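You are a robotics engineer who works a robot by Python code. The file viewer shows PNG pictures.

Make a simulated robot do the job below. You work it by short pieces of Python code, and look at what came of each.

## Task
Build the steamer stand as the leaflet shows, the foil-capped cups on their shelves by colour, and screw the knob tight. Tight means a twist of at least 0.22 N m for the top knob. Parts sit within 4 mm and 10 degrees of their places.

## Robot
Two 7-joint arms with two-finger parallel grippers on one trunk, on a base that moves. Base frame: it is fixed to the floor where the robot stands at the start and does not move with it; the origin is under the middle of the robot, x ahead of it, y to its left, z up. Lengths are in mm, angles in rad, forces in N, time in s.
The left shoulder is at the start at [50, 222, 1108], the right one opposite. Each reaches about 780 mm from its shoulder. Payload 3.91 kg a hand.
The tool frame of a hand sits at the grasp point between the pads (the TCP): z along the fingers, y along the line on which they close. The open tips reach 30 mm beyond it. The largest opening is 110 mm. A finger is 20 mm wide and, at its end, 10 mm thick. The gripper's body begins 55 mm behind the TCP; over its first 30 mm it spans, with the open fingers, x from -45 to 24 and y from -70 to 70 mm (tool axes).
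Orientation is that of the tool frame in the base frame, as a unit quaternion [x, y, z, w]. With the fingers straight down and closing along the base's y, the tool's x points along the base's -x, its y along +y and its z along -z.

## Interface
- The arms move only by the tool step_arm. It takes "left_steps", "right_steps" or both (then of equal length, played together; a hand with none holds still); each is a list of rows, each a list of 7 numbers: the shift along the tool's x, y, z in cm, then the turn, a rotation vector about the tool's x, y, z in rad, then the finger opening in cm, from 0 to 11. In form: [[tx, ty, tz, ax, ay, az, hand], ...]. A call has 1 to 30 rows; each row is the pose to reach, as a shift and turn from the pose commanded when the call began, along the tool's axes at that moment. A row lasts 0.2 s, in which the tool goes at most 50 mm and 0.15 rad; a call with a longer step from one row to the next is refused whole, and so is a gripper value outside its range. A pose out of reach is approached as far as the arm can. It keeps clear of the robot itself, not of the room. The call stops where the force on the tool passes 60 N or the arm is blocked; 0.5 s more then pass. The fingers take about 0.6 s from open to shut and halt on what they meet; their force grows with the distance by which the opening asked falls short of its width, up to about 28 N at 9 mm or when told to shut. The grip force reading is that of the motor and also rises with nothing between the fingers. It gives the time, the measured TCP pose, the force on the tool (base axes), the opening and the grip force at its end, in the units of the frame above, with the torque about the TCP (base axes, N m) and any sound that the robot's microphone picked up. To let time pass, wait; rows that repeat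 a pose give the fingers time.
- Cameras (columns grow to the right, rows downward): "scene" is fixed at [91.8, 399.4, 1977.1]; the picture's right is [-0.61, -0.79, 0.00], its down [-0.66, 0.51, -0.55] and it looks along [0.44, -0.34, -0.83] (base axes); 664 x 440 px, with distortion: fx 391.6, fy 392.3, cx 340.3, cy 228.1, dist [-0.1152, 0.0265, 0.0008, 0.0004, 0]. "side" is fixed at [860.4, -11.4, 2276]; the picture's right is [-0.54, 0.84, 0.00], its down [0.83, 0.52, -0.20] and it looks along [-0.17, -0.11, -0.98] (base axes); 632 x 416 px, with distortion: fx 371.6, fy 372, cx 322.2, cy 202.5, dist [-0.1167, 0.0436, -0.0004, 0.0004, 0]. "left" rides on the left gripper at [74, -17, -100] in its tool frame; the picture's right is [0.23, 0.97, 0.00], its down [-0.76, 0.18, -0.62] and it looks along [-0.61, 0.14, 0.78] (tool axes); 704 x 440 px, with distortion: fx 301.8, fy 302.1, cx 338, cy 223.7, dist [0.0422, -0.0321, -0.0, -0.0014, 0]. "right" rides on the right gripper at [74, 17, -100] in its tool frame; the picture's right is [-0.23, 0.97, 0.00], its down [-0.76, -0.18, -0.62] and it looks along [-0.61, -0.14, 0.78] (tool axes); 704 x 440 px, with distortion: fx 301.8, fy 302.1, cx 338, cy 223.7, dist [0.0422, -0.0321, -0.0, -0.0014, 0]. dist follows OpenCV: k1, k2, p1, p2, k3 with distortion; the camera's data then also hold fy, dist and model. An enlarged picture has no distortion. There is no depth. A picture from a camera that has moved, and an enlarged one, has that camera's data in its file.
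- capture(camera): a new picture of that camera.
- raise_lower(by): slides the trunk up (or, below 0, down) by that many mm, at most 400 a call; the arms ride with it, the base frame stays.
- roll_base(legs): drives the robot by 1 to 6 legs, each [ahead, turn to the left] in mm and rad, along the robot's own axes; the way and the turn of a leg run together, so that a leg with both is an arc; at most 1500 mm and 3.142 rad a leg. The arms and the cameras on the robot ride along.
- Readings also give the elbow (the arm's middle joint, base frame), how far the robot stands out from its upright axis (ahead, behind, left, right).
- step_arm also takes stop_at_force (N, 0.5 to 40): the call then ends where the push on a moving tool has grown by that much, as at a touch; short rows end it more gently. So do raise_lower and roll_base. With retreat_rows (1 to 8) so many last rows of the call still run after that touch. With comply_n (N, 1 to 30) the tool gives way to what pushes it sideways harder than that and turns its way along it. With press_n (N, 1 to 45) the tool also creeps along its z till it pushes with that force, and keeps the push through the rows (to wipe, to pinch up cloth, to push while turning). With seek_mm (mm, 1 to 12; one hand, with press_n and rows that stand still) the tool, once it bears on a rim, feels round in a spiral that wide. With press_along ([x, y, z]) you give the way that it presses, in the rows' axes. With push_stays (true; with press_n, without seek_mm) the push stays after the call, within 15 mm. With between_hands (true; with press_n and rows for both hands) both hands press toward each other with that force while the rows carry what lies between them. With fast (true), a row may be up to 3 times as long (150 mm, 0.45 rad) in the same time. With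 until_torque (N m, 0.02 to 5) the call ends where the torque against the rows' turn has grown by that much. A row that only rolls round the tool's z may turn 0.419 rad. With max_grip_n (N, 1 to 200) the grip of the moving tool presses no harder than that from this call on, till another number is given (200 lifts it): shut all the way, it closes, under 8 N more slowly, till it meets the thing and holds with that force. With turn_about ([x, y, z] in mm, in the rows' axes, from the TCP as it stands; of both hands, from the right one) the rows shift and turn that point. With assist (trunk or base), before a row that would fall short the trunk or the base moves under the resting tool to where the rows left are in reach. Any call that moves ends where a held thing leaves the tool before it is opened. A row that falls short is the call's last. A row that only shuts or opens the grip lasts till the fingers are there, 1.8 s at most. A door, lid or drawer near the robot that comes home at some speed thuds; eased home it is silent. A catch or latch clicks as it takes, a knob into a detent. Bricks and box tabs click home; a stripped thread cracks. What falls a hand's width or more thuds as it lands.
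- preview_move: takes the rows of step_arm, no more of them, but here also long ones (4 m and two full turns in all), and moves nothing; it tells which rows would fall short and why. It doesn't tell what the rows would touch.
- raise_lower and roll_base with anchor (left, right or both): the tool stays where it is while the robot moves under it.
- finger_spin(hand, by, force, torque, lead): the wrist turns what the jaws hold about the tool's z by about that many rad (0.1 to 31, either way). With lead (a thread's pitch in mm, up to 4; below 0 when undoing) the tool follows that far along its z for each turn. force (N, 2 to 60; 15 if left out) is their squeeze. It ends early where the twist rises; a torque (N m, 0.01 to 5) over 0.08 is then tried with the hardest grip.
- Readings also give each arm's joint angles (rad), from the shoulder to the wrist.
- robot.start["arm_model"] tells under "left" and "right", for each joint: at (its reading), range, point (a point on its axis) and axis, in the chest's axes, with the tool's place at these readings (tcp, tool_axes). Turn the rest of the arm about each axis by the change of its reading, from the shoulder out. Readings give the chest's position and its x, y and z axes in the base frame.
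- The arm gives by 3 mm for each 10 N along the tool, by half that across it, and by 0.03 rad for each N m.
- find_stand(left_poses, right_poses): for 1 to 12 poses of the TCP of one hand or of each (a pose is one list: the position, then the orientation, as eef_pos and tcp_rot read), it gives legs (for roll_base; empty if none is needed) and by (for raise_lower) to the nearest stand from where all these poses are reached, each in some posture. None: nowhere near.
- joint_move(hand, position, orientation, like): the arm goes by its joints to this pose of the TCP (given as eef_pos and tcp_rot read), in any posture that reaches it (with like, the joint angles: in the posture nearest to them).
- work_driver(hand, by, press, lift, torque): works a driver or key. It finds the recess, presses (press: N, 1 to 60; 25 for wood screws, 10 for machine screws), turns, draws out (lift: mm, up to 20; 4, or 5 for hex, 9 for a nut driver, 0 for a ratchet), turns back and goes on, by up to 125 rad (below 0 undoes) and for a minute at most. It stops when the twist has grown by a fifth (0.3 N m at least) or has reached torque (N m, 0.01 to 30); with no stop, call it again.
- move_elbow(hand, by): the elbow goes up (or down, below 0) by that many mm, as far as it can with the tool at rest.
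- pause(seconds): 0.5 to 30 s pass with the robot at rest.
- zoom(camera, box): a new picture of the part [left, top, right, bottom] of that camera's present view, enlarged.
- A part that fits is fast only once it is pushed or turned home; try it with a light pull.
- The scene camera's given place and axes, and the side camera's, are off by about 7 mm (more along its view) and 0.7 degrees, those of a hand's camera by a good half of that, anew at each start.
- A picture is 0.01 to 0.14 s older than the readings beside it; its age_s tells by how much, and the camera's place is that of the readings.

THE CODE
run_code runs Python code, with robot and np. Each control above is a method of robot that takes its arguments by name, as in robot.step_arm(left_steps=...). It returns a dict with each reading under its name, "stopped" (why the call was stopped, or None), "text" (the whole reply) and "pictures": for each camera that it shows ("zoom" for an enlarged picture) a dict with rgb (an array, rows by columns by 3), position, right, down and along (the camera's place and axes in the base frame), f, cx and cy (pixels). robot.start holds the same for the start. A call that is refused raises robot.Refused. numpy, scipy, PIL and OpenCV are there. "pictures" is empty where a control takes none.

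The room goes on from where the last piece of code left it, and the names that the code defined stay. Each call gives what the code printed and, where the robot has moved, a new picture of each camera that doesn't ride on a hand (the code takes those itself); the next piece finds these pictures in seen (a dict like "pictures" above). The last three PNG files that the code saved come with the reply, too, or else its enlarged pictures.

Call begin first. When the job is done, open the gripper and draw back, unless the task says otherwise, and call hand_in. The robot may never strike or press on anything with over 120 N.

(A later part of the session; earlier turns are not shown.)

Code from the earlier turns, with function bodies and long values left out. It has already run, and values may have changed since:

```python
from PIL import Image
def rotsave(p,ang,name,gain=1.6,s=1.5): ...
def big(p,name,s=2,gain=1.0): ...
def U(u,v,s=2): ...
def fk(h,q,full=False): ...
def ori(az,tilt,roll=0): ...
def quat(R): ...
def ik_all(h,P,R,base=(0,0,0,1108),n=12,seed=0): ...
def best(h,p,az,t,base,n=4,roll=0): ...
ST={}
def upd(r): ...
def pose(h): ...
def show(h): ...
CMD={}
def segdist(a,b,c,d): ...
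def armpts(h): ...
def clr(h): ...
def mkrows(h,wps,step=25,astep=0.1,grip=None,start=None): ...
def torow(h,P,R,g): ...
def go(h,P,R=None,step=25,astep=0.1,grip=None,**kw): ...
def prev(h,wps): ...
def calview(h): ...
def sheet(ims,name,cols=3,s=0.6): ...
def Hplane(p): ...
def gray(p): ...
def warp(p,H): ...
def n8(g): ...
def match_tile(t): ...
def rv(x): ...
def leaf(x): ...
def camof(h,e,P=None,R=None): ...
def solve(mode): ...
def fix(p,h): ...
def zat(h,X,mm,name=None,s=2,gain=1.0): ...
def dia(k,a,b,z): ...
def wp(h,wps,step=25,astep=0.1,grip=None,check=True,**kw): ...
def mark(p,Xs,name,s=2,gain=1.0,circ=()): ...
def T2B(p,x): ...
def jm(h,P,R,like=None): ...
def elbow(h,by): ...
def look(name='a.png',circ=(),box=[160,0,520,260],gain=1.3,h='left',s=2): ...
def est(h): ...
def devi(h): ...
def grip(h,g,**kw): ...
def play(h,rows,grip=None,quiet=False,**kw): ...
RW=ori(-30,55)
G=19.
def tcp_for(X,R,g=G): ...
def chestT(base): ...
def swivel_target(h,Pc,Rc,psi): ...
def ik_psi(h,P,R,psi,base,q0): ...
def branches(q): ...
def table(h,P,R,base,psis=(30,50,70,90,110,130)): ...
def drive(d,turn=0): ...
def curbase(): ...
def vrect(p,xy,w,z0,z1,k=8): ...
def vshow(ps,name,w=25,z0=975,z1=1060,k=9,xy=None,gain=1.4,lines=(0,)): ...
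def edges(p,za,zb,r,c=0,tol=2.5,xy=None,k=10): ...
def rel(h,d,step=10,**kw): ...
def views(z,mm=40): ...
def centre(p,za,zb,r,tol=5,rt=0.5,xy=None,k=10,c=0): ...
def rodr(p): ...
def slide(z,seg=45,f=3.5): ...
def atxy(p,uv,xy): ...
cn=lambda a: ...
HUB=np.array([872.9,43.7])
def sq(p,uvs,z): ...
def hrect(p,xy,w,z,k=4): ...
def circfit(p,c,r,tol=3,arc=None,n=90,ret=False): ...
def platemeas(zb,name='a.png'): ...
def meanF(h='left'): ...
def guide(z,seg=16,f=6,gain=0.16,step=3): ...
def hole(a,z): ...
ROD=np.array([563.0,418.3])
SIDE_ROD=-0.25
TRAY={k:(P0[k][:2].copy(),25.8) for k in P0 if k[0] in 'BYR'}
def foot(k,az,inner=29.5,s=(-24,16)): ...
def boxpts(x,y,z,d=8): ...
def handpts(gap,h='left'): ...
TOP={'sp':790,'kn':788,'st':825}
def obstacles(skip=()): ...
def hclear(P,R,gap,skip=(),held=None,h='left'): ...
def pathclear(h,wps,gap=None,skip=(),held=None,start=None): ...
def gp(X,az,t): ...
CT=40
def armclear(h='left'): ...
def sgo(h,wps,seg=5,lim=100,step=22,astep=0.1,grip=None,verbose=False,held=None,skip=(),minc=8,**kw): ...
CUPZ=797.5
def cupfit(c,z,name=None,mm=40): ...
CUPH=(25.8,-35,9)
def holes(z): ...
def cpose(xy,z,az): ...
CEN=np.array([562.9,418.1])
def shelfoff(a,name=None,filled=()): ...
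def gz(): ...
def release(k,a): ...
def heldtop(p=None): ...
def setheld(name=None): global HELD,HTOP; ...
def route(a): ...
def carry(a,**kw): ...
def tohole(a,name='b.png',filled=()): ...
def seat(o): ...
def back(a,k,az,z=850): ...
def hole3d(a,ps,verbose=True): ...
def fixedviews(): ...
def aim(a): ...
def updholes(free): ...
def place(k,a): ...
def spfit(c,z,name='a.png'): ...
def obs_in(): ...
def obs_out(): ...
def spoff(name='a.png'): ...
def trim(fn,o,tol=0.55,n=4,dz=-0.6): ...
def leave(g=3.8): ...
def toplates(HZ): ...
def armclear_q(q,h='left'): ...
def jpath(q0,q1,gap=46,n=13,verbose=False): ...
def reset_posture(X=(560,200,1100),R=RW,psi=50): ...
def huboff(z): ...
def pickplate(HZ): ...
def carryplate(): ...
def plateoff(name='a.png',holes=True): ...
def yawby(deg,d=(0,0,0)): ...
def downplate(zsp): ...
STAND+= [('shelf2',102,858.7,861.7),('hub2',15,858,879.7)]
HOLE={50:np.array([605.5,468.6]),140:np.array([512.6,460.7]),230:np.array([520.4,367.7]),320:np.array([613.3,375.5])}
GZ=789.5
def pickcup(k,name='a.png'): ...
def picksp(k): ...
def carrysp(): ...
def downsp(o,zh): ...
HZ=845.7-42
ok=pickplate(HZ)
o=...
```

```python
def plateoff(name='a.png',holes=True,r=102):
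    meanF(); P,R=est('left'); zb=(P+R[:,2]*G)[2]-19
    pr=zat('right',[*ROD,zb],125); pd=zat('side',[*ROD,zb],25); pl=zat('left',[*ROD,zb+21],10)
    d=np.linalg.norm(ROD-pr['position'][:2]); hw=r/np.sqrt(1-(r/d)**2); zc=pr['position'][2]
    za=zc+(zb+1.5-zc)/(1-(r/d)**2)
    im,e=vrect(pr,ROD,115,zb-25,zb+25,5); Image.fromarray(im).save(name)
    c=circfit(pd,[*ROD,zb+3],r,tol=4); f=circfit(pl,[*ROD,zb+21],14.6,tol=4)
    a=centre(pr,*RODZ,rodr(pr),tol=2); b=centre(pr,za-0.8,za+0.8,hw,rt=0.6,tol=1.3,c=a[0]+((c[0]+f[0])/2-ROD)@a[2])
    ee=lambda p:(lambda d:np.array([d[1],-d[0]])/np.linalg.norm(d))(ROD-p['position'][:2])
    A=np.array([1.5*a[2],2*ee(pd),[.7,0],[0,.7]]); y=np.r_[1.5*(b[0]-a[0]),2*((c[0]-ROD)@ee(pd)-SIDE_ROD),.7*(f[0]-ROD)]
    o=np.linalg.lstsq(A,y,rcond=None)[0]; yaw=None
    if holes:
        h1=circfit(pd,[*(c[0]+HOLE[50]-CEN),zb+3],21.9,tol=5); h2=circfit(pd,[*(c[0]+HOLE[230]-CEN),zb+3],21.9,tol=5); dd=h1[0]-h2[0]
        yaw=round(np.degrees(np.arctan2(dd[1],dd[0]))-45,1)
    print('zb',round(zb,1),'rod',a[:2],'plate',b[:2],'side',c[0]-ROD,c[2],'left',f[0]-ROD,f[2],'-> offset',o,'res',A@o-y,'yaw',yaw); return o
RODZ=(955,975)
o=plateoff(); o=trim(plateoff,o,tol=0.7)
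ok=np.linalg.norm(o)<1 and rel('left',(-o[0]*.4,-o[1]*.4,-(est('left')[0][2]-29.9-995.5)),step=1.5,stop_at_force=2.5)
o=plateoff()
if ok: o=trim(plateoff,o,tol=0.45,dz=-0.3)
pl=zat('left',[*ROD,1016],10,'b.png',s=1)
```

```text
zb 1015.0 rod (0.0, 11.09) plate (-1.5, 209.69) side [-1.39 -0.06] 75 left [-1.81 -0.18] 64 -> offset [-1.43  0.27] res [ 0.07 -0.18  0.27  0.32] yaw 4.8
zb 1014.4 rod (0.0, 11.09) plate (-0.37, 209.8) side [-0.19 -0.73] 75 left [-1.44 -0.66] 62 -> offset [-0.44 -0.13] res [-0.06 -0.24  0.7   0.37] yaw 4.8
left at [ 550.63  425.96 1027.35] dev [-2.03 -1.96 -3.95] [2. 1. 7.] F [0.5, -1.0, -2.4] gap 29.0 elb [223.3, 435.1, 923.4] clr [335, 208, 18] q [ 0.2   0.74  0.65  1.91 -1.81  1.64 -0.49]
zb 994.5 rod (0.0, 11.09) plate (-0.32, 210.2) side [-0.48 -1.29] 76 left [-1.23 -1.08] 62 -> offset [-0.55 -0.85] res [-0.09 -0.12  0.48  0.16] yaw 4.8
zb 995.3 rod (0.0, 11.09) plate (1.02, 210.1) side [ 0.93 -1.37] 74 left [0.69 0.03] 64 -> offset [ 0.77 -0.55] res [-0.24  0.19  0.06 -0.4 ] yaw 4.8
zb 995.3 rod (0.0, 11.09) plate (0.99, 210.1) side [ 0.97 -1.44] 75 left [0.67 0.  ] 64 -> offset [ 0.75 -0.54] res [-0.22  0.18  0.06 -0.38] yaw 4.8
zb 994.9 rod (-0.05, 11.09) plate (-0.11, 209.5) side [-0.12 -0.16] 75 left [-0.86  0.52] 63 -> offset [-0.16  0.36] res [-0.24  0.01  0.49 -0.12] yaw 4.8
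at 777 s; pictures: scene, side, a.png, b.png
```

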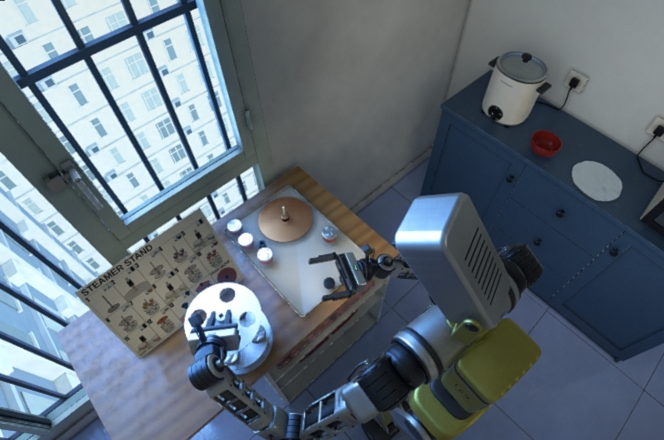

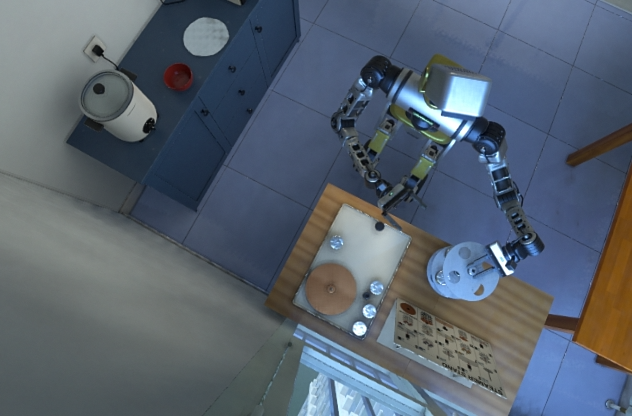

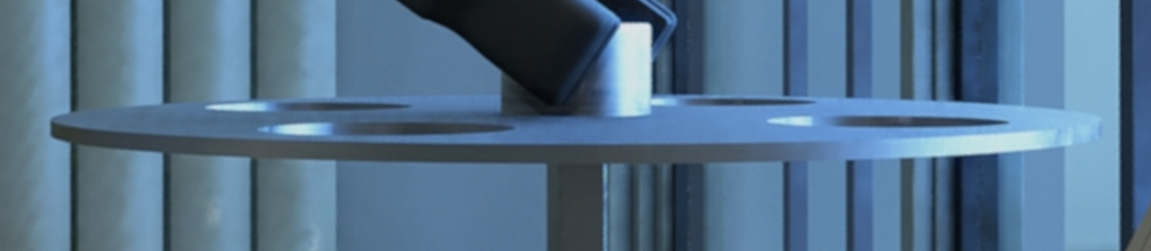

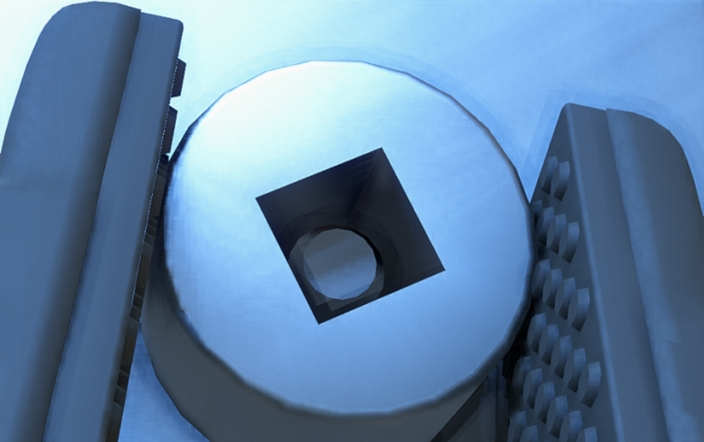

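```python
ok=downplate(915.7); print(ok)
p=zat('right',[*ROD,900],130,'b.png',s=1,gain=1.3)
```

```text
left at [ 549.99  427.21 1012.45] dev [-1.39 -0.31 -3.25] [2. 1. 7.] F [0.8, -0.4, -2.1] gap 29.0 elb [220.2, 425.5, 916.9] clr [341, 201, 16] q [ 0.16  0.72  0.65  1.9  -1.82  1.62 -0.53]
[549.99 427.21 996.45] [ 0.49 -0.11 -2.38] [0.06, 0.01, 0.01]
[549.99 427.21 980.45] [ 0.43 -0.28 -2.19] [0.03, 0.07, -0.02]
[549.99 427.21 964.45] [ 0.16 -2.01 -1.79] [-0.04, 0.07, 0.0]
[549.99 426.89 951.6 ] [ 0.23 -0.03 -2.12] [0.04, 0.03, 0.02]
touch in row 6 at [548.59 426.81 946.64] cmd [549.99 426.89 946.64] F [0.5, -0.7, 0.1] T [0.01, -0.03, 0.02] []
plate bottom 916.7394101731073 [-0.04  0.    0.23]
True
at 792 s; pictures: scene, side, b.png
```

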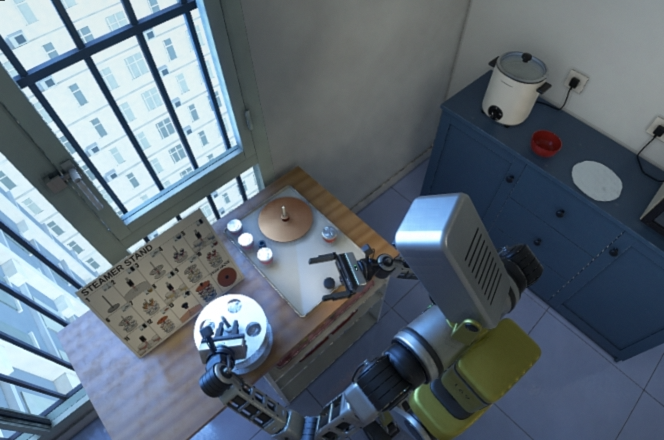

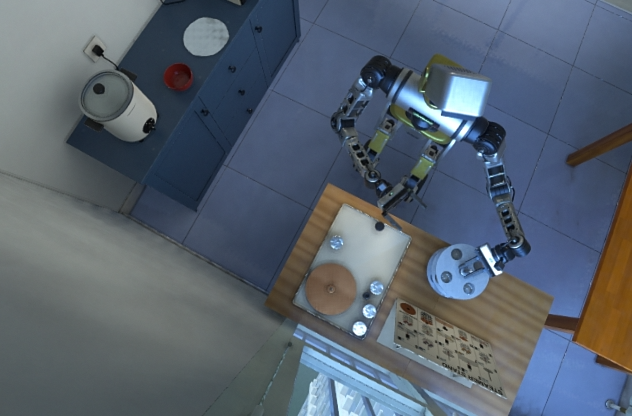

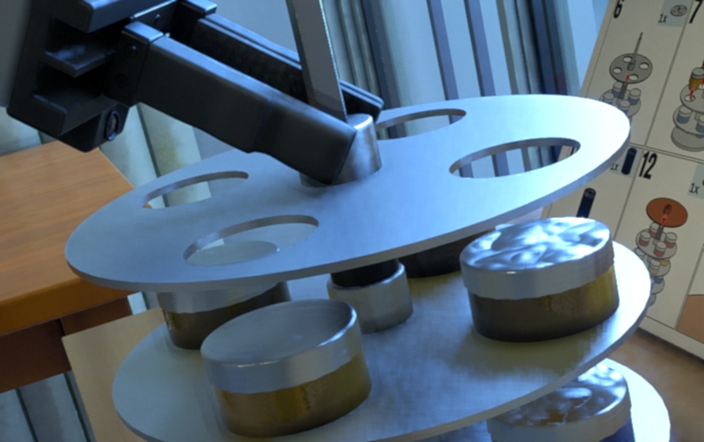

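```python
leave(4.6); SH=918.9; STAND+= [('shelf3',102,915.9,918.9),('hub3',15,915,937)]
TRAY['peg']=(HUB.copy(),4.5); TOP['pe']=836
obs_out()
ok=sgo('left',[gp((490,400,SH+70),-28,45),gp((520,290,SH+70),-20,CT),gp((620,190,SH+40),-10,CT)],grip=6.0)
HOLE={50:np.array([605.5,468.6]),140:np.array([512.6,460.7]),230:np.array([520.4,367.7]),320:np.array([613.3,375.5])}
print(updholes([50,140,230,320]))
for k in('R3','R4','R2','R1'):
    print(k,[(az,hclear(*gp((*TRAY[k][0],GZ),az,CT),60,skip=(k,))[::2],hclear(*gp((*TRAY[k][0],860),az,CT),60,skip=(k,))[::2]) for az in (range(-10,41,10) if k!='R1' else (-50,-30))])
for k,bx in(('R3',175),('R4',225),('R4',240)):
    P,R=gp((*TRAY[k][0],GZ),15,CT); print(k,bx); table('left',P,R,(bx,0,0,1110),psis=(60,90,120))
print(ST['chest position'],ST['stands out'])
big(zat('side',[430,0,450],60),'a.png',s=1.5,gain=1.3)
```

```text
gap 45.6 gf 0.1 F [0.2, 0.0, -0.3] T [0.0, -0.03, -0.03]
right at [ 490. -230. 1040.] dev [-1.9 -2.1  1.8] [ 1. -4. -2.] F [0.1, 0.4, -0.1] gap 110.1 elb [185.7, -492.4, 994.8] clr [763, 845, 656] q [ 0.02  1.11 -0.01  1.92 -0.47  1.12 -1.41]
left at [607.97 192.12 973.45] dev [-0.77 -2.32  1.75] [2. 2. 5.] F [0.5, 0.1, 1.1] gap 60.2 elb [338.6, 390.5, 950.7] clr [226, 193, 221] q [ 0.69  0.64 -0.49  2.14 -2.5   1.7   0.6 ]
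  hand clr (27.0, 'finger', 'rod') arm clr (122, 'shelf3')
50 [('side', [-0.4, -0.2], 22.03, 90), ('scene', [-0.7, -0.3], 21.99, 81)] -> [605.02 468.4  918.57]
140 [('side', [-0.5, -0.2], 21.92, 90), ('scene', [-0.8, -0.1], 21.94, 90)] -> [511.96 460.66 918.46]
230 [('side', [-0.3, -0.5], 21.77, 90), ('scene', [-0.9, -0.3], 21.95, 90)] -> [519.86 367.43 918.13]
320 [('side', [-0.3, -0.3], 21.88, 90), ('scene', [-0.7, -0.3], 21.94, 84)] -> [612.89 375.29 918.36]
True
R3 [(-10, (1.1, 'leaflet'), (12.5, 'leaflet')), (0, (11.3, 'leaflet'), (22.9, 'leaflet')), (10, (17.6, 'sp4'), (32.3, 'leaflet')), (20, (18.3, 'R2'), (40.3, 'leaflet')), (30, (18.3, 'R2'), (40.7, 'leaflet')), (40, (18.3, 'R2'), (41.9, 'leaflet'))]
R4 [(-10, (-0.8, 'leaflet'), (1.6, 'leaflet')), (0, (14.1, 'leaflet'), (14.5, 'leaflet')), (10, (18.3, 'R3'), (25.6, 'leaflet')), (20, (18.3, 'R3'), (32.4, 'leaflet')), (30, (15.1, 'R3'), (40.9, 'leaflet')), (40, (9.5, 'R3'), (47.3, 'leaflet'))]
R2 [(-10, (24.6, 'table'), (53.2, 'leaflet')), (0, (24.0, 'sp4'), (56.0, 'leaflet')), (10, (18.2, 'sp4'), (55.7, 'leaflet')), (20, (12.8, 'sp4'), (54.3, 'leaflet')), (30, (6.7, 'sp4'), (54.3, 'leaflet')), (40, (-0.1, 'sp4'), (57.2, 'sp4'))]
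R1 [(-50, (24.6, 'table'), (76.4, 'stack')), (-30, (24.6, 'table'), (80.9, 'stack'))]
R3 175
    60 elb [476. 304. 972.] A [ 1.03  0.34 -1.04] B [-2.11  2.8   2.1 ] q4 0.97 w+ [-2.7   1.06  0.92]
    90 elb [ 495.  319. 1028.] A [ 1.28  0.4  -1.6 ] B [-1.86  2.75  1.54] q4 0.97 w+ [-2.38  0.92  1.16]
    120 elb [ 512.  301. 1085.] A [ 1.52  0.33 -2.15] B [-1.62  2.82  0.99] q4 0.97 w+ [-2.05  0.72  1.36]
R4 225
    60 elb [542. 275. 988.] A [ 1.11  0.24 -1.05] B [-2.03  2.9   2.09] q4 0.72 w+ [-2.66  0.95  0.84]
    90 elb [ 555.  286. 1028.] A [ 1.29  0.28 -1.59] B [-1.85  2.86  1.55] q4 0.72 w+ [-2.28  0.84  1.03]
    120 elb [ 566.  274. 1069.] A [ 1.47  0.23 -2.13] B [-1.68  2.91  1.01] q4 0.72 w+ [-1.89  0.67  1.16]
R4 240
    60 elb [548. 294. 978.] A [ 1.06  0.3  -1.05] B [-2.08  2.84  2.1 ] q4 0.87 w+ [-2.69  1.01  0.89]
    90 elb [ 564.  307. 1028.] A [ 1.28  0.35 -1.59] B [-1.86  2.79  1.55] q4 0.87 w+ [-2.34  0.88  1.11]
    120 elb [ 579.  291. 1079.] A [ 1.5   0.29 -2.14] B [-1.64  2.85  1.  ] q4 0.87 w+ [-1.99  0.7   1.28]
[115.6, 0.2, 1127.7] [520.0, 293.0, 463.0, 558.0]
at 803 s; pictures: scene, side, a.png
```

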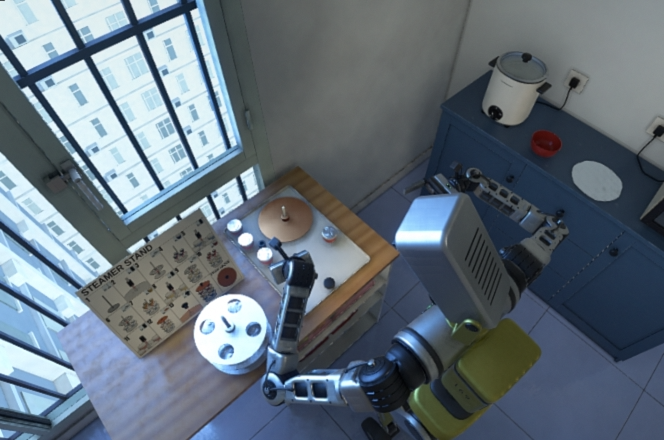

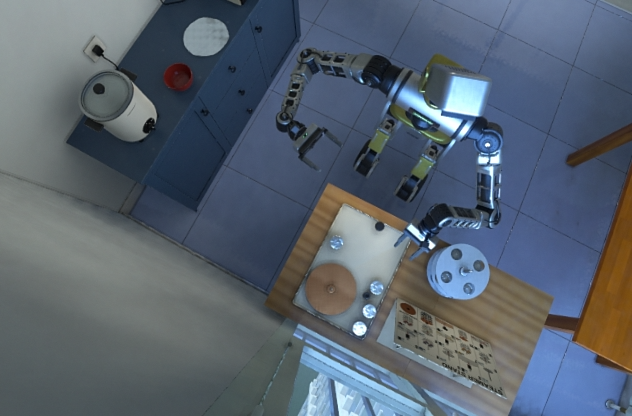

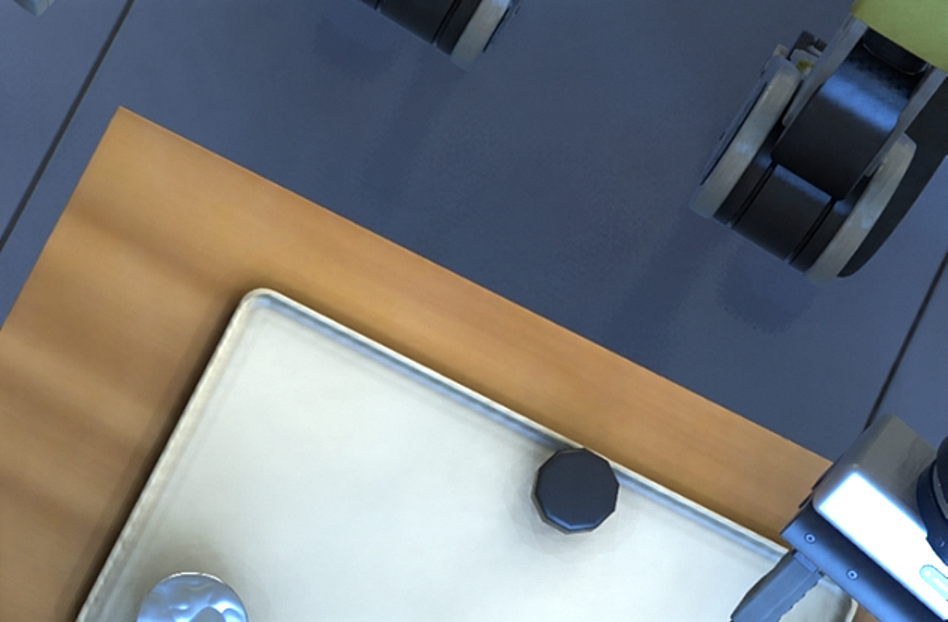

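```python
def farcup(k,az,bx):
    d=bx-ST['chest position'][0]
    if ST['left_elbow'][2]<1080: elbow('left',1100-ST['left_elbow'][2])
    if not sgo('left',[gp((720,170,920),5,CT),gp((TRAY[k][0][0]-d-3,TRAY[k][0][1]-8,870),az,CT)]): return False
    # simulate the drive
    P,R=CMD['left']; c=min(hclear(P+[s,0,0],R,60) for s in np.linspace(0,d,12))
    c0=list(ST['chest position']); ac=[]
    for s in np.linspace(0,d,8): ST['chest position']=[c0[0]+s,c0[1],c0[2]]; ac.append(armclear())
    ST['chest position']=c0; print('drive clr',c,min(ac))
    if c[0]<15 or min(ac)[0]<100: return False
    drive(d); print(armclear(),ST['chest position'])
    return sgo('left',[gp((*TRAY[k][0],850),az,CT)],step=10)
ok=farcup('R4',18,222); print(ok)
p,f=cupfit(TRAY['R4'][0],CUPZ,'a.png',mm=60); print(f,TRAY['R4'])
```

```text
elbow None [345.9, 461.1, 1094.2] [237, 193, 220] [ 1.35  1.   -1.34  2.13 -2.23  1.27  1.01] [-1.67 -1.62  2.25]
left at [820.98 204.59 884.55] dev [ 1.32 -0.19 -0.55] [0. 1. 2.] F [0.2, 0.0, -0.6] gap 60.2 elb [447.2, 296.1, 1060.4] clr [173, 165, 289] q [ 1.31  0.33 -1.38  0.87 -2.42  1.06  1.03]
  hand clr (43.4, 'finger', 'leaflet') arm clr (143, 'shelf3')
drive clr (33.1, 'body', 'leaflet') (118, 'leaflet')
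drive stopped in leg 1: the robot was blocked (the scanner: something stands in the base's way); the commanded pose is now the measured one [199.0, -1.3, -0.008] yaw 0.0003 dev [ 0.58 -0.9  -0.82] [-0.6  -1.36  2.36]
(125, 'leaflet') [200.3, -0.6, 1129.6]
['stops so far: 1']
left at [930.38 212.59 864.55] dev [ 1.52 -2.09  0.35] [-3. -3.  1.] F [-0.5, -1.2, 0.8] gap 60.2 elb [539.8, 245.6, 1057.1] clr [179, 179, 353] q [ 1.31  0.16 -1.35  0.48 -2.36  0.9   0.85]
  hand clr (30.9, 'body', 'leaflet') arm clr (114, 'leaflet')
True
(array([942.03, 215.87]), np.float64(25.41), 83) (array([942.  , 216.36]), 25.8)
at 814 s; pictures: scene, side, a.png
```

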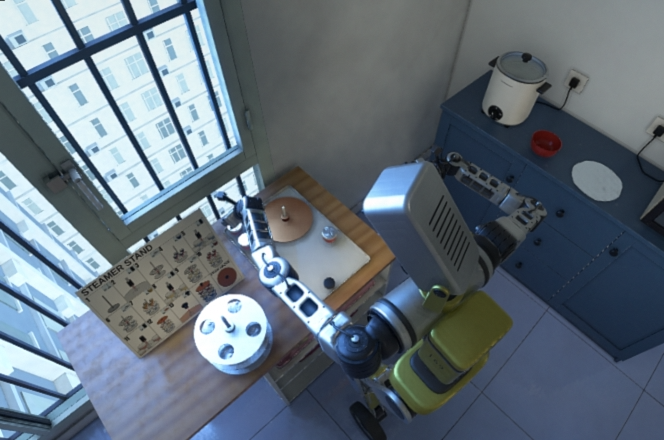

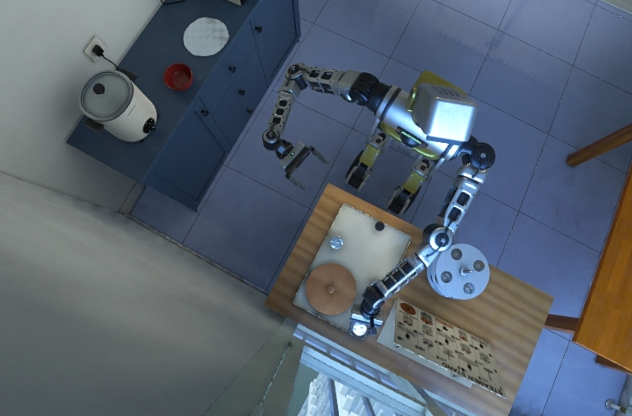

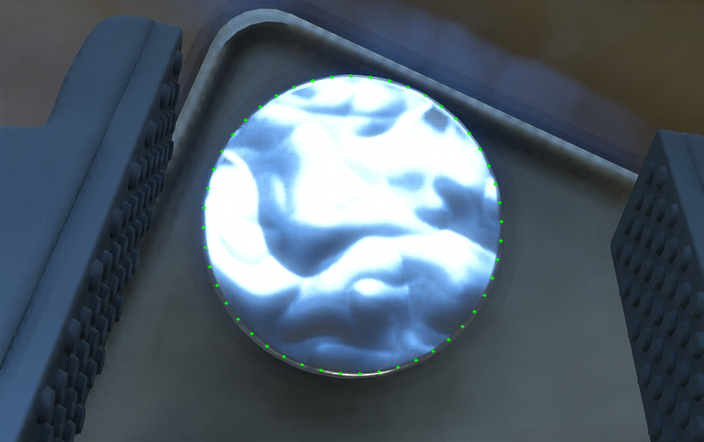

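```python
for t in(40,44,47):
    P,R=gp((*TRAY['R4'][0],GZ-2),16,t); print(t,prev('left',[gp((*TRAY['R4'][0],850),16,t),(P,R)]),hclear(P,R,60,skip=('R4',)))
    table('left',P,R,curbase(),psis=(90,)); table('left',P,R,(*curbase()[:3],1085),psis=(90,))
```

```text
40 left hand would fall short: row 2 (row 2: the arm is stretched; short by 20.0 mm and 0.0 rad; the last pose is in reach with the trunk moved by -50.0 mm; with assist the robot looks for a place from which the rows are in reach) (16.3, 'body', 'R3')
    90 None
    90 elb [ 541.  249. 1015.] A [ 1.33  0.17 -1.59] B [-1.81  2.97  1.56] q4 0.48 w+ [-2.16  0.81  0.87]
44 every row is in reach (10.2, 'body', 'R3')
    90 elb [ 534.  227. 1032.] A [ 1.24  0.1  -1.59] B [-1.9   3.05  1.55] q4 0.33 w+ [-2.26  0.65  0.93]
    90 elb [ 538.  266. 1010.] A [ 1.31  0.23 -1.59] B [-1.83  2.91  1.55] q4 0.60 w+ [-2.31  0.79  1.02]
47 every row is in reach (5.4, 'body', 'R3')
    90 elb [ 532.  242. 1028.] A [ 1.22  0.15 -1.6 ] B [-1.92  3.    1.54] q4 0.44 w+ [-2.41  0.65  1.08]
    90 elb [ 535.  274. 1006.] A [ 1.3   0.26 -1.59] B [-1.84  2.89  1.55] q4 0.67 w+ [-2.42  0.78  1.12]
at 814 s; pictures: scene, side
```

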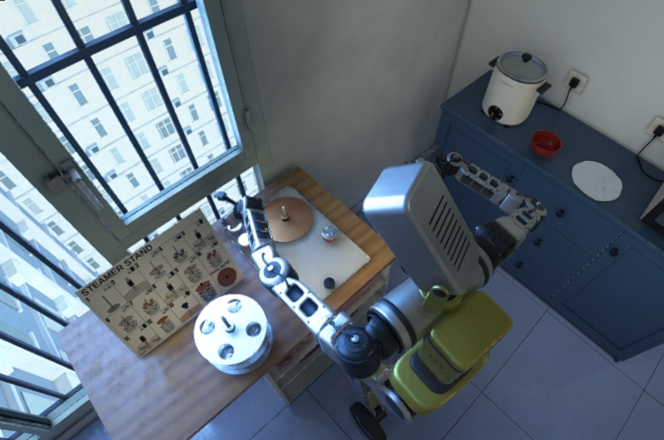

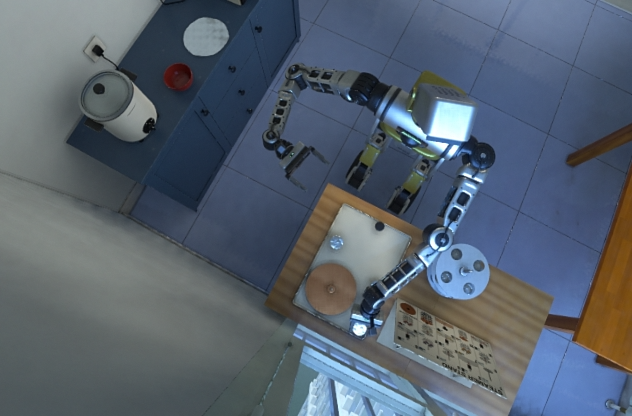

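```python
CT=44
sgo('left',[gp((*TRAY['R4'][0],862),16,CT)],step=8)
def trunk(by):
    z0={h:est(h)[0][2] for h in CMD}; r=upd(robot.raise_lower(by=by,stop_at_force=8)); dz=np.mean([est(h)[0][2]-z0[h] for h in CMD])
    for h in CMD: CMD[h]=(CMD[h][0]+[0,0,dz],CMD[h][1])
    print('trunk',r['stopped'],dz,ST['chest position'],devi('left'),armclear())
trunk(-22)
ok=pickcup('R4'); print(ok,armclear(),ST['chest position'])
```

```text
['stops so far: 1']
left at [929.31 212.72 875.67] dev [ 0.99 -1.22  2.13] [ 2. -4. -4.] F [-0.2, -0.6, -0.4] gap 60.2 elb [536.1, 274.0, 1053.8] clr [153, 153, 343] q [ 1.3   0.25 -1.39  0.67 -2.43  0.9   0.95]
  hand clr (30.4, 'body', 'leaflet') arm clr (116, 'leaflet')
trunk None -21.746800851875605 [200.6, -1.2, 1108.7] [ 1.59 -1.78  1.64] (110, 'leaflet')
pick clr (10.6, 'body', 'R3')
['stops so far: 1']
cup (array([942.06, 217.02]), np.float64(25.26), 62) off [ -1.51   1.36 -27.05]
['stops so far: 1']
left at [927.61 215.01 802.56] dev [ 1.49 -1.21 -0.06] [ 0. -2. -0.] F [-0.3, 0.5, -0.4] gap 60.2 elb [534.4, 247.6, 1014.1] clr [174, 174, 342] q [ 1.23  0.16 -1.39  0.48 -2.45  0.75  0.94]
['stops so far: 1']
gap 50.3 gf 28.1 F [-0.3, 0.1, 0.0] T [0.01, -0.02, 0.01]
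['stops so far: 1']
  lift 7.5 [ 0.04  0.03 -1.07] 50.3 27.8
['stops so far: 1']
  lift 7.2 [-0.03 -0.1  -1.14] 50.3 28.1
['stops so far: 1']
  lift 7.2 [ 0.42  0.23 -1.  ] 50.3 28.6
['stops so far: 1']
  lift 7.2 [ 0.04  0.16 -0.97] 50.3 27.5
['stops so far: 1']
held top 7.1 (np.float64(25.59), 87) [ 0.51  0.09 19.49]
True (114, 'leaflet') [200.8, -1.1, 1108.7]
at 829 s; pictures: scene, side, a.png
```

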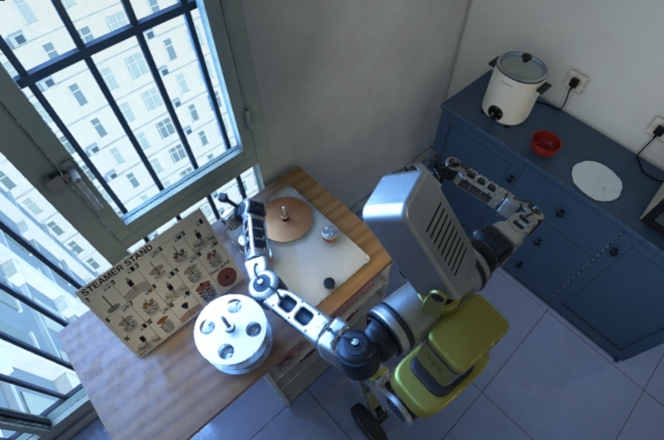

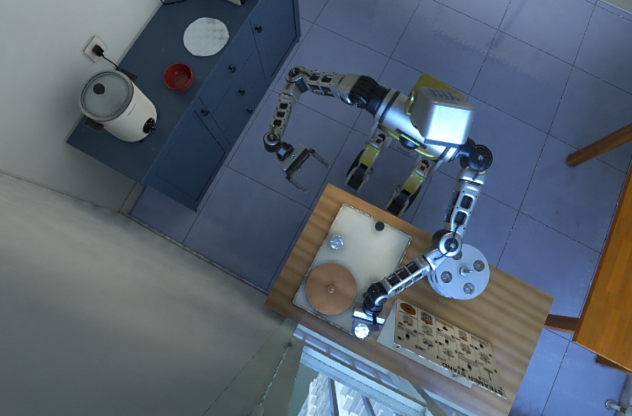

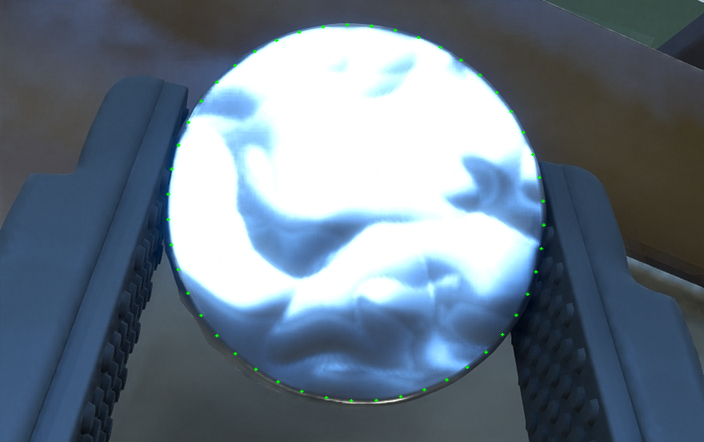

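```python
import builtins
def print(*a,**k):
    if len(a)==1 and isinstance(a[0],list) and len(a[0])==1 and str(a[0][0]).startswith('stops so far'): return
    builtins.print(*a,**k)
def backoff():
    if not sgo('left',[(CMD['left'][0]+[0,-18,15],CMD['left'][1])],step=10,held=CUPH): return False
    d=117-ST['chest position'][0]; P,R=CMD['left']; c=min(hclear(P+[s,0,0],R,51,held=CUPH) for s in np.linspace(0,d,12)); print(c)
    if c[0]<15: return False
    drive(d); return True
backoff(); trunk(30)
def route(a):
    z=SH+74
    if a==50: return [((620,210),z,-25),((490,330),z,-25),((470,420),z,-30),((520,505),z,-50),(HOLE[50],z-10,-65)]
    if a==140: return [((620,210),z,-25),((490,330),z,-25),((470,420),z,-35),(HOLE[140],z-10,-40)]
    if a==230: return [((620,210),z,-20),(HOLE[230],z-10,5)]
    if a==320: return [((660,190),z-12,5),((645,270),z-12,30),(HOLE[320],z-16,52)]
for a in(320,50):
    w=[cpose(*x) for x in route(a)]+[cpose(HOLE[a],SH+19,route(a)[-1][2])]
    print(a,prev('left',w),pathclear('left',w[:-1],held=CUPH),hclear(*w[-1],59,skip=('shelf3',)))
```

```text
left at [927.61 197.01 885.56] dev [ 1.09 -2.51  0.94] [-1. -0. -3.] F [-1.4, 0.0, -1.3] gap 50.3 elb [540.3, 273.8, 1049.9] clr [149, 149, 354] q [ 1.35  0.26 -1.38  0.74 -2.43  0.98  0.97]
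  hand clr (33.9, 'body', 'leaflet') arm clr (124, 'leaflet')
(38.9, 'held', 'R3')
drive None [117.7, -2.5, -0.01] yaw -0.0016 dev [ 1.21 -1.64  2.71] [-0.34 -1.66  1.97]
trunk None 29.97329763559935 [118.1, -0.6, 1139.1] [-0.06 -1.48  2.83] (171, 'shelf3')
320 every row is in reach ((19.7, 'finger', 'rod'), array([604., 364., 991.])) (10.7, 'finger', 'hub3')
50 every row is in reach ((19.5, 'finger', 'rod'), array([590., 485., 998.])) (8.6, 'finger', 'hub3')
at 835 s; pictures: scene, side
```

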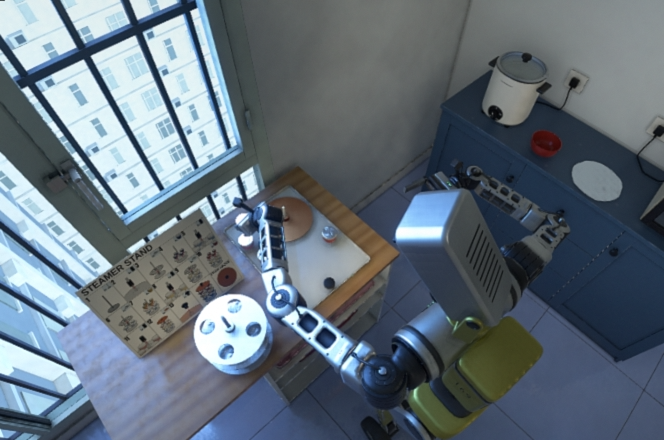

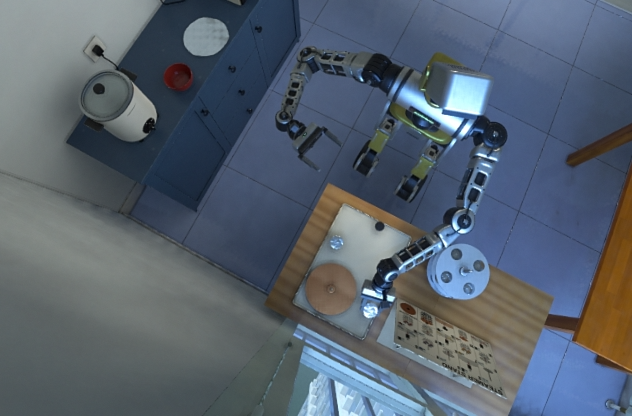

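```python
ok=place('R4',50); print(ok)
p=zat('right',[*ROD,SH-40],150,'b.png',s=1,gain=1.3)
```

```text
left at [599.22 481.04 996.57] dev [ 0.58 -3.44 -1.67] [-4. -1.  5.] F [0.0, 0.2, -1.0] gap 50.3 elb [267.6, 501.7, 1135.6] clr [328, 212, 70] q [ 1.44  1.3  -1.43  1.03 -0.84  1.45 -1.45]
  hand clr (19.5, 'finger', 'rod') arm clr (140, 'rod')
held top 9.5 (np.float64(25.6), 82) [-0.29 -0.34 18.72]
left at [599.3  479.85 975.02] dev [ 2.2  -2.25 -1.02] [-4. -1.  5.] F [-0.3, 0.0, -1.3] gap 50.3 elb [275.0, 501.7, 1128.3] clr [323, 202, 71] q [ 1.39  1.29 -1.44  1.01 -0.82  1.41 -1.49]
  hand clr (8.0, 'held', 'shelf3') arm clr (200, 'rod')
aim [-2.28  1.66] [0.33 0.12]
touch in row 19 at [598.29 479.27 947.53] cmd [597.55 481.33 947.53] F [-0.8, -1.0, 0.4] T [-0.01, 0.05, -0.03] ['stops so far: 1']
cup top over shelf 24.6 [0.09 0.18 0.34]
gap 59.4 gf 0.0 F [-0.1, 0.4, -0.8] T [0.03, 0.02, -0.01]
True
at 854 s; pictures: scene, side, b.png
```

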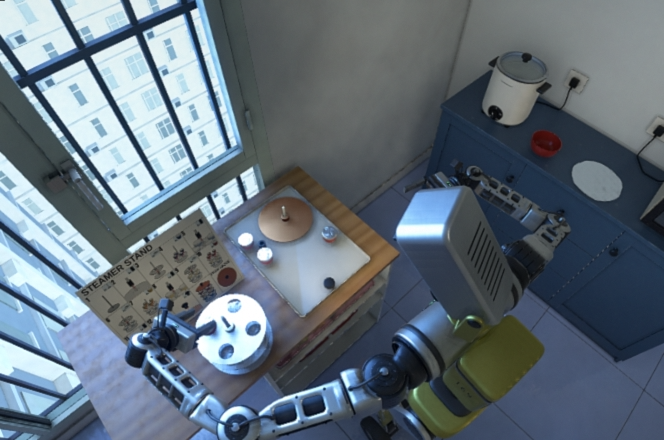

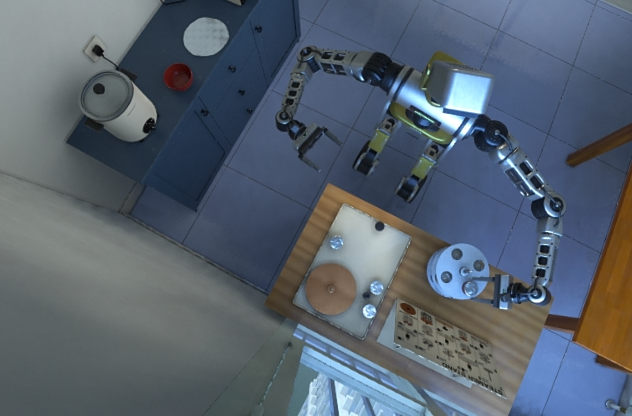

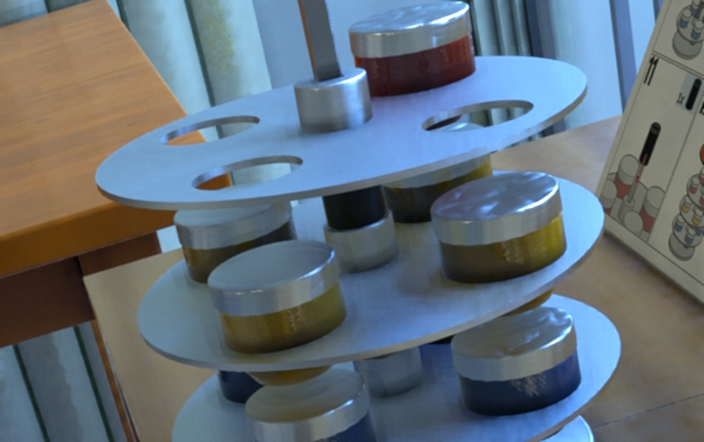

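```python
ok=sgo('left',[gp((*xy,zz),aa,CT) for xy,zz,aa in route(50)[::-1][1:]],grip=6.0); CT=40
ok=ok and farcup('R3',15,172) and pickcup('R3'); print(ok)
```

```text
left at [ 608.04  215.58 1006.57] dev [ 2.46 -3.18  1.93] [-5. -2. -0.] F [-0.1, -0.1, -0.5] gap 59.4 elb [302.8, 483.4, 1104.8] clr [281, 193, 188] q [ 1.2   1.15 -1.14  2.1  -2.04  1.05  0.57]
  hand clr (16.4, 'finger', 'rod') arm clr (192, 'rod')
left at [796.35 203.49 884.55] dev [ 1.25 -0.09  1.75] [-2.  0. -4.] F [-0.5, 0.0, -0.3] gap 59.4 elb [428.6, 322.0, 1045.3] clr [165, 153, 273] q [ 1.19  0.41 -1.24  1.07 -2.53  1.12  1.01]
  hand clr (42.6, 'finger', 'leaflet') arm clr (133, 'shelf3')
drive clr (42.3, 'finger', 'leaflet') (121, 'rod')
drive None [171.1, -2.1, -0.012] yaw -0.0011 dev [-0.22 -0.91  1.41] [-0.01 -1.65  1.75]
(121, 'rod') [174.7, -1.3, 1144.8]
left at [853.85 211.49 864.55] dev [ 0.25 -1.29  1.15] [-1. -2. -6.] F [-0.2, 0.3, -0.6] gap 59.4 elb [484.2, 321.7, 1038.4] clr [126, 125, 296] q [ 1.16  0.42 -1.24  1.03 -2.54  1.07  1.  ]
  hand clr (31.4, 'body', 'leaflet') arm clr (117, 'shelf3')
pick clr (17.2, 'body', 'R2')
cup (array([865.73, 215.17]), np.float64(25.41), 68) off [ -0.49   0.12 -30.17]
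left at [854.   212.66 800.77] dev [ 0.4  -1.16  0.73] [-1.  0. -6.] F [-0.1, 0.5, -0.4] gap 59.4 elb [481.6, 298.0, 1015.0] clr [143, 141, 292] q [ 1.08  0.34 -1.27  0.86 -2.6   0.91  1.02]
gap 50.3 gf 28.2 F [0.6, -1.4, 0.9] T [0.04, -0.01, -0.01]
  lift 9.2 [-0.03  0.1  -1.23] 50.3 27.5
  lift 9.1 [-0.17  0.06 -0.85] 50.3 28.3
  lift 9.1 [-0.16  0.26 -1.29] 50.3 27.6
  lift 9.1 [-0.19 -0.16 -0.87] 50.3 27.8
held top 9.1 (np.float64(25.6), 82) [-0.18 -0.02 18.85]
True
at 880 s; pictures: scene, side, a.png
```

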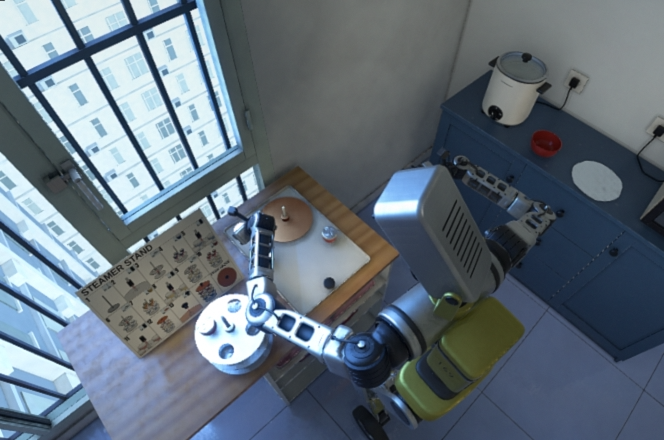

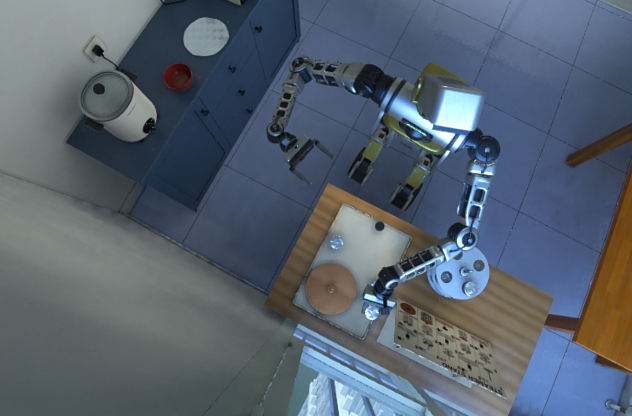

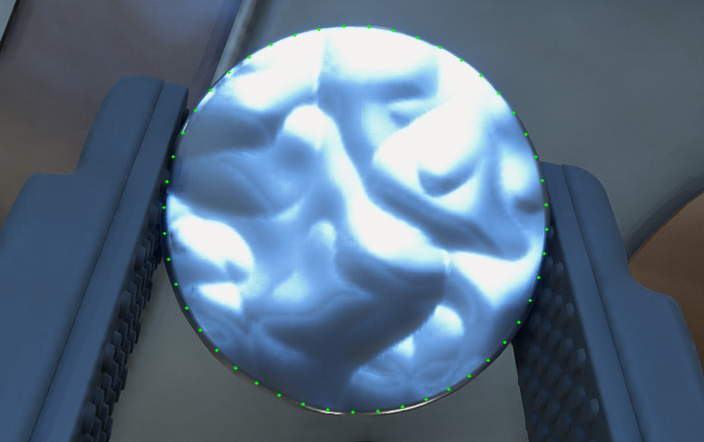

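```python
def setheld(name=None):
    global HELD,HTOP
    dz,f,p,g=heldtop(); HELD=p['R'].T@(np.r_[f[0],g[2]]-p['P']); HTOP=dz
    print('held top',round(dz,1),f[1:],HELD)
    if name: mark(p,[],name,s=1,circ=[((*f[0],g[2]+dz),f[1])])
    return 2.5<dz<11 and f[2]>55
ok=backoff() and updholes([320,140,230]) and place('R3',320); print(ok)
p=zat('right',[*ROD,SH-40],150,'b.png',s=1,gain=1.3)
```

```text
left at [854.   194.66 883.77] dev [ 1.   -2.06  0.83] [-2.  3. -6.] F [0.0, 0.1, -0.7] gap 50.3 elb [488.6, 314.4, 1045.7] clr [130, 130, 308] q [ 1.19  0.39 -1.23  1.05 -2.54  1.13  1.01]
  hand clr (36.3, 'body', 'leaflet') arm clr (125, 'rod')
(36.2, 'held', 'R2')
drive None [118.8, -1.4, -0.009] yaw 0.0003 dev [ 0.19 -1.33  1.15] [-0.05 -1.91  1.25]
320 [('side', [0.3, 0.1], 21.75, 90), ('scene', [0.3, -0.1], 21.69, 86)] -> [613.19 375.32 918.94]
140 [('side', [-0.4, -0.4], 21.85, 90), ('scene', [-0.1, -0.5], 21.68, 90)] -> [511.68 460.12 919.32]
230 [('side', [-0.8, 1.0], 21.83, 90), ('scene', [2.2, -0.7], 21.83, 73)] -> [520.2  366.99 923.74]
left at [605.83 365.86 991.46] dev [ 1.47  0.24 -0.26] [ 1. -2. -7.] F [-0.6, -0.1, -1.3] gap 50.3 elb [325.6, 469.5, 1084.8] clr [250, 166, 69] q [ 1.15  1.04 -1.08  1.94 -2.44  1.83  1.58]
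  hand clr (19.4, 'finger', 'rod') arm clr (146, 'rod')
held top 11.0 (np.float64(25.58), 75) [-0.55 -0.33 18.54]
left at [606.38 366.05 974.48] dev [0.92 0.15 1.72] [ 2. -1. -9.] F [-0.9, -0.5, -1.5] gap 50.3 elb [329.1, 469.0, 1079.6] clr [251, 158, 69] q [ 1.12  1.04 -1.09  1.93 -2.46  1.79  1.59]
  hand clr (8.0, 'held', 'shelf3') arm clr (157, 'rod')
aim [-0.89  0.22] [0.84 0.73]
touch in row 20 at [607.07 368.17 948.05] cmd [606.09 366.65 948.05] F [-0.9, -0.3, 0.5] T [-0.02, 0.06, -0.02] ['stops so far: 1']
cup top over shelf 25.6 [-0.64  0.44  0.6 ]
gap 59.3 gf 0.1 F [-0.8, -0.5, -0.6] T [-0.01, 0.0, 0.04]
True
at 898 s; pictures: scene, side, b.png
```

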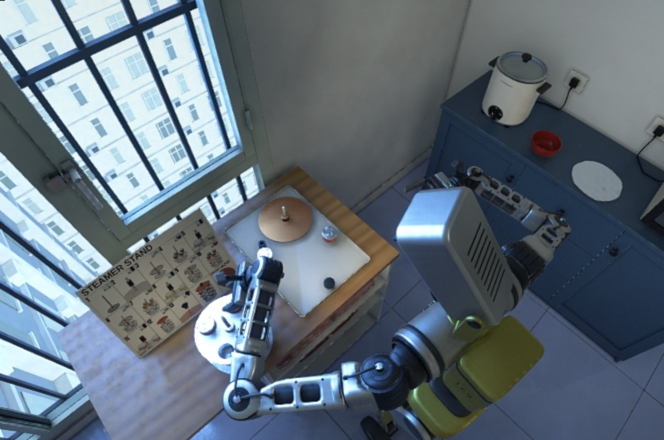

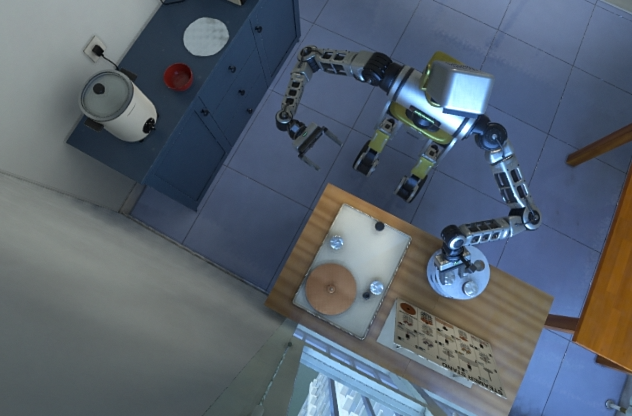

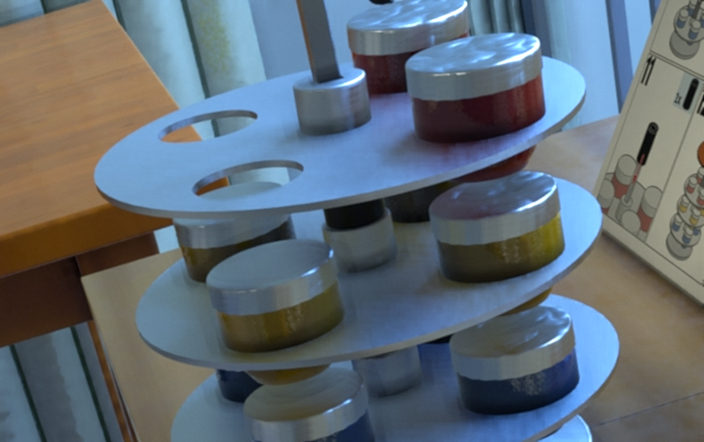

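```python
GZ=790.5
ok=back(320,'R2',-5)
ok=ok and pickcup('R2') and updholes([140,230]) and place('R2',140); print(ok)
p=zat('right',[*ROD,SH-40],150,'b.png',s=1,gain=1.3)
```

```text
left at [759.94 193.28 864.55] dev [ 0.96 -2.28  1.15] [ -3.  -1. -10.] F [0.9, 1.7, 0.5] gap 59.3 elb [404.0, 366.2, 1026.5] clr [168, 134, 229] q [ 1.09  0.58 -1.21  1.31 -2.41  0.97  0.72]
  hand clr (17.0, 'finger', 'R3') arm clr (107, 'shelf3')
pick clr (23.4, 'finger', 'table')
cup (array([773.18, 192.95]), np.float64(25.37), 70) off [ -0.2    1.53 -26.18]
left at [759.22 196.56 804.63] dev [-1.32 -0.86 -1.23] [-1. -1. -9.] F [-0.5, 1.4, -0.9] gap 59.3 elb [396.8, 357.3, 1003.4] clr [178, 141, 224] q [ 0.99  0.55 -1.23  1.2  -2.48  0.83  0.73]
gap 49.9 gf 28.3 F [0.8, 0.3, 1.0] T [0.03, -0.03, 0.02]
  lift 6.6 [-0.25  0.03 -0.8 ] 49.9 27.8
  lift 6.6 [ 0.   -0.31 -0.77] 49.9 28.0
  lift 6.6 [ 0.6   0.23 -0.96] 49.9 28.1
  lift 6.6 [-0.33 -0.23 -1.38] 49.9 27.5
held top 8.8 (np.float64(25.59), 80) [ 1.04 -0.35 19.87]
140 [('side', [-0.6, 0.7], 22.06, 90), ('scene', [0.9, 0.0], 21.72, 88)] -> [511.7  460.02 921.18]
230 [('side', [-0.6, 0.3], 22.08, 74), ('scene', [0.6, -0.5], 21.92, 60)] -> [520.03 366.65 920.82]
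left at [501.08 468.47 997.45] dev [3.02 0.53 0.05] [-3.  3. -8.] F [-1.6, -0.7, -0.6] gap 49.9 elb [124.3, 516.0, 1168.2] clr [440, 237, 78] q [ 1.23  1.81 -1.31  1.75 -0.95  1.01 -0.94]
  hand clr (29.0, 'held', 'hub3') arm clr (137, 'rod')
held top 8.6 (np.float64(25.67), 77) [ 1.04 -0.14 19.87]
left at [501.21 468.64 976.81] dev [ 3.39  2.06 -1.71] [-3.  3. -8.] F [-0.4, -0.1, -1.3] gap 49.9 elb [125.9, 516.2, 1164.8] clr [439, 227, 79] q [ 1.2   1.8  -1.36  1.74 -0.94  0.95 -0.99]
  hand clr (8.0, 'held', 'shelf3') arm clr (224, 'rod')
aim [-3.  -1.8] [-0.62 -0.06]
touch in row 18 at [500.21 468.66 950.93] cmd [498.31 467.07 950.93] F [0.3, -0.5, -0.3] T [0.02, 0.03, -0.03] ['stops so far: 1']
cup top over shelf 26.1 [-0.51  0.36  0.61]
gap 58.9 gf 0.2 F [0.1, 0.2, 0.1] T [0.04, 0.02, 0.03]
True
at 932 s; pictures: scene, side, a.png, b.png
```

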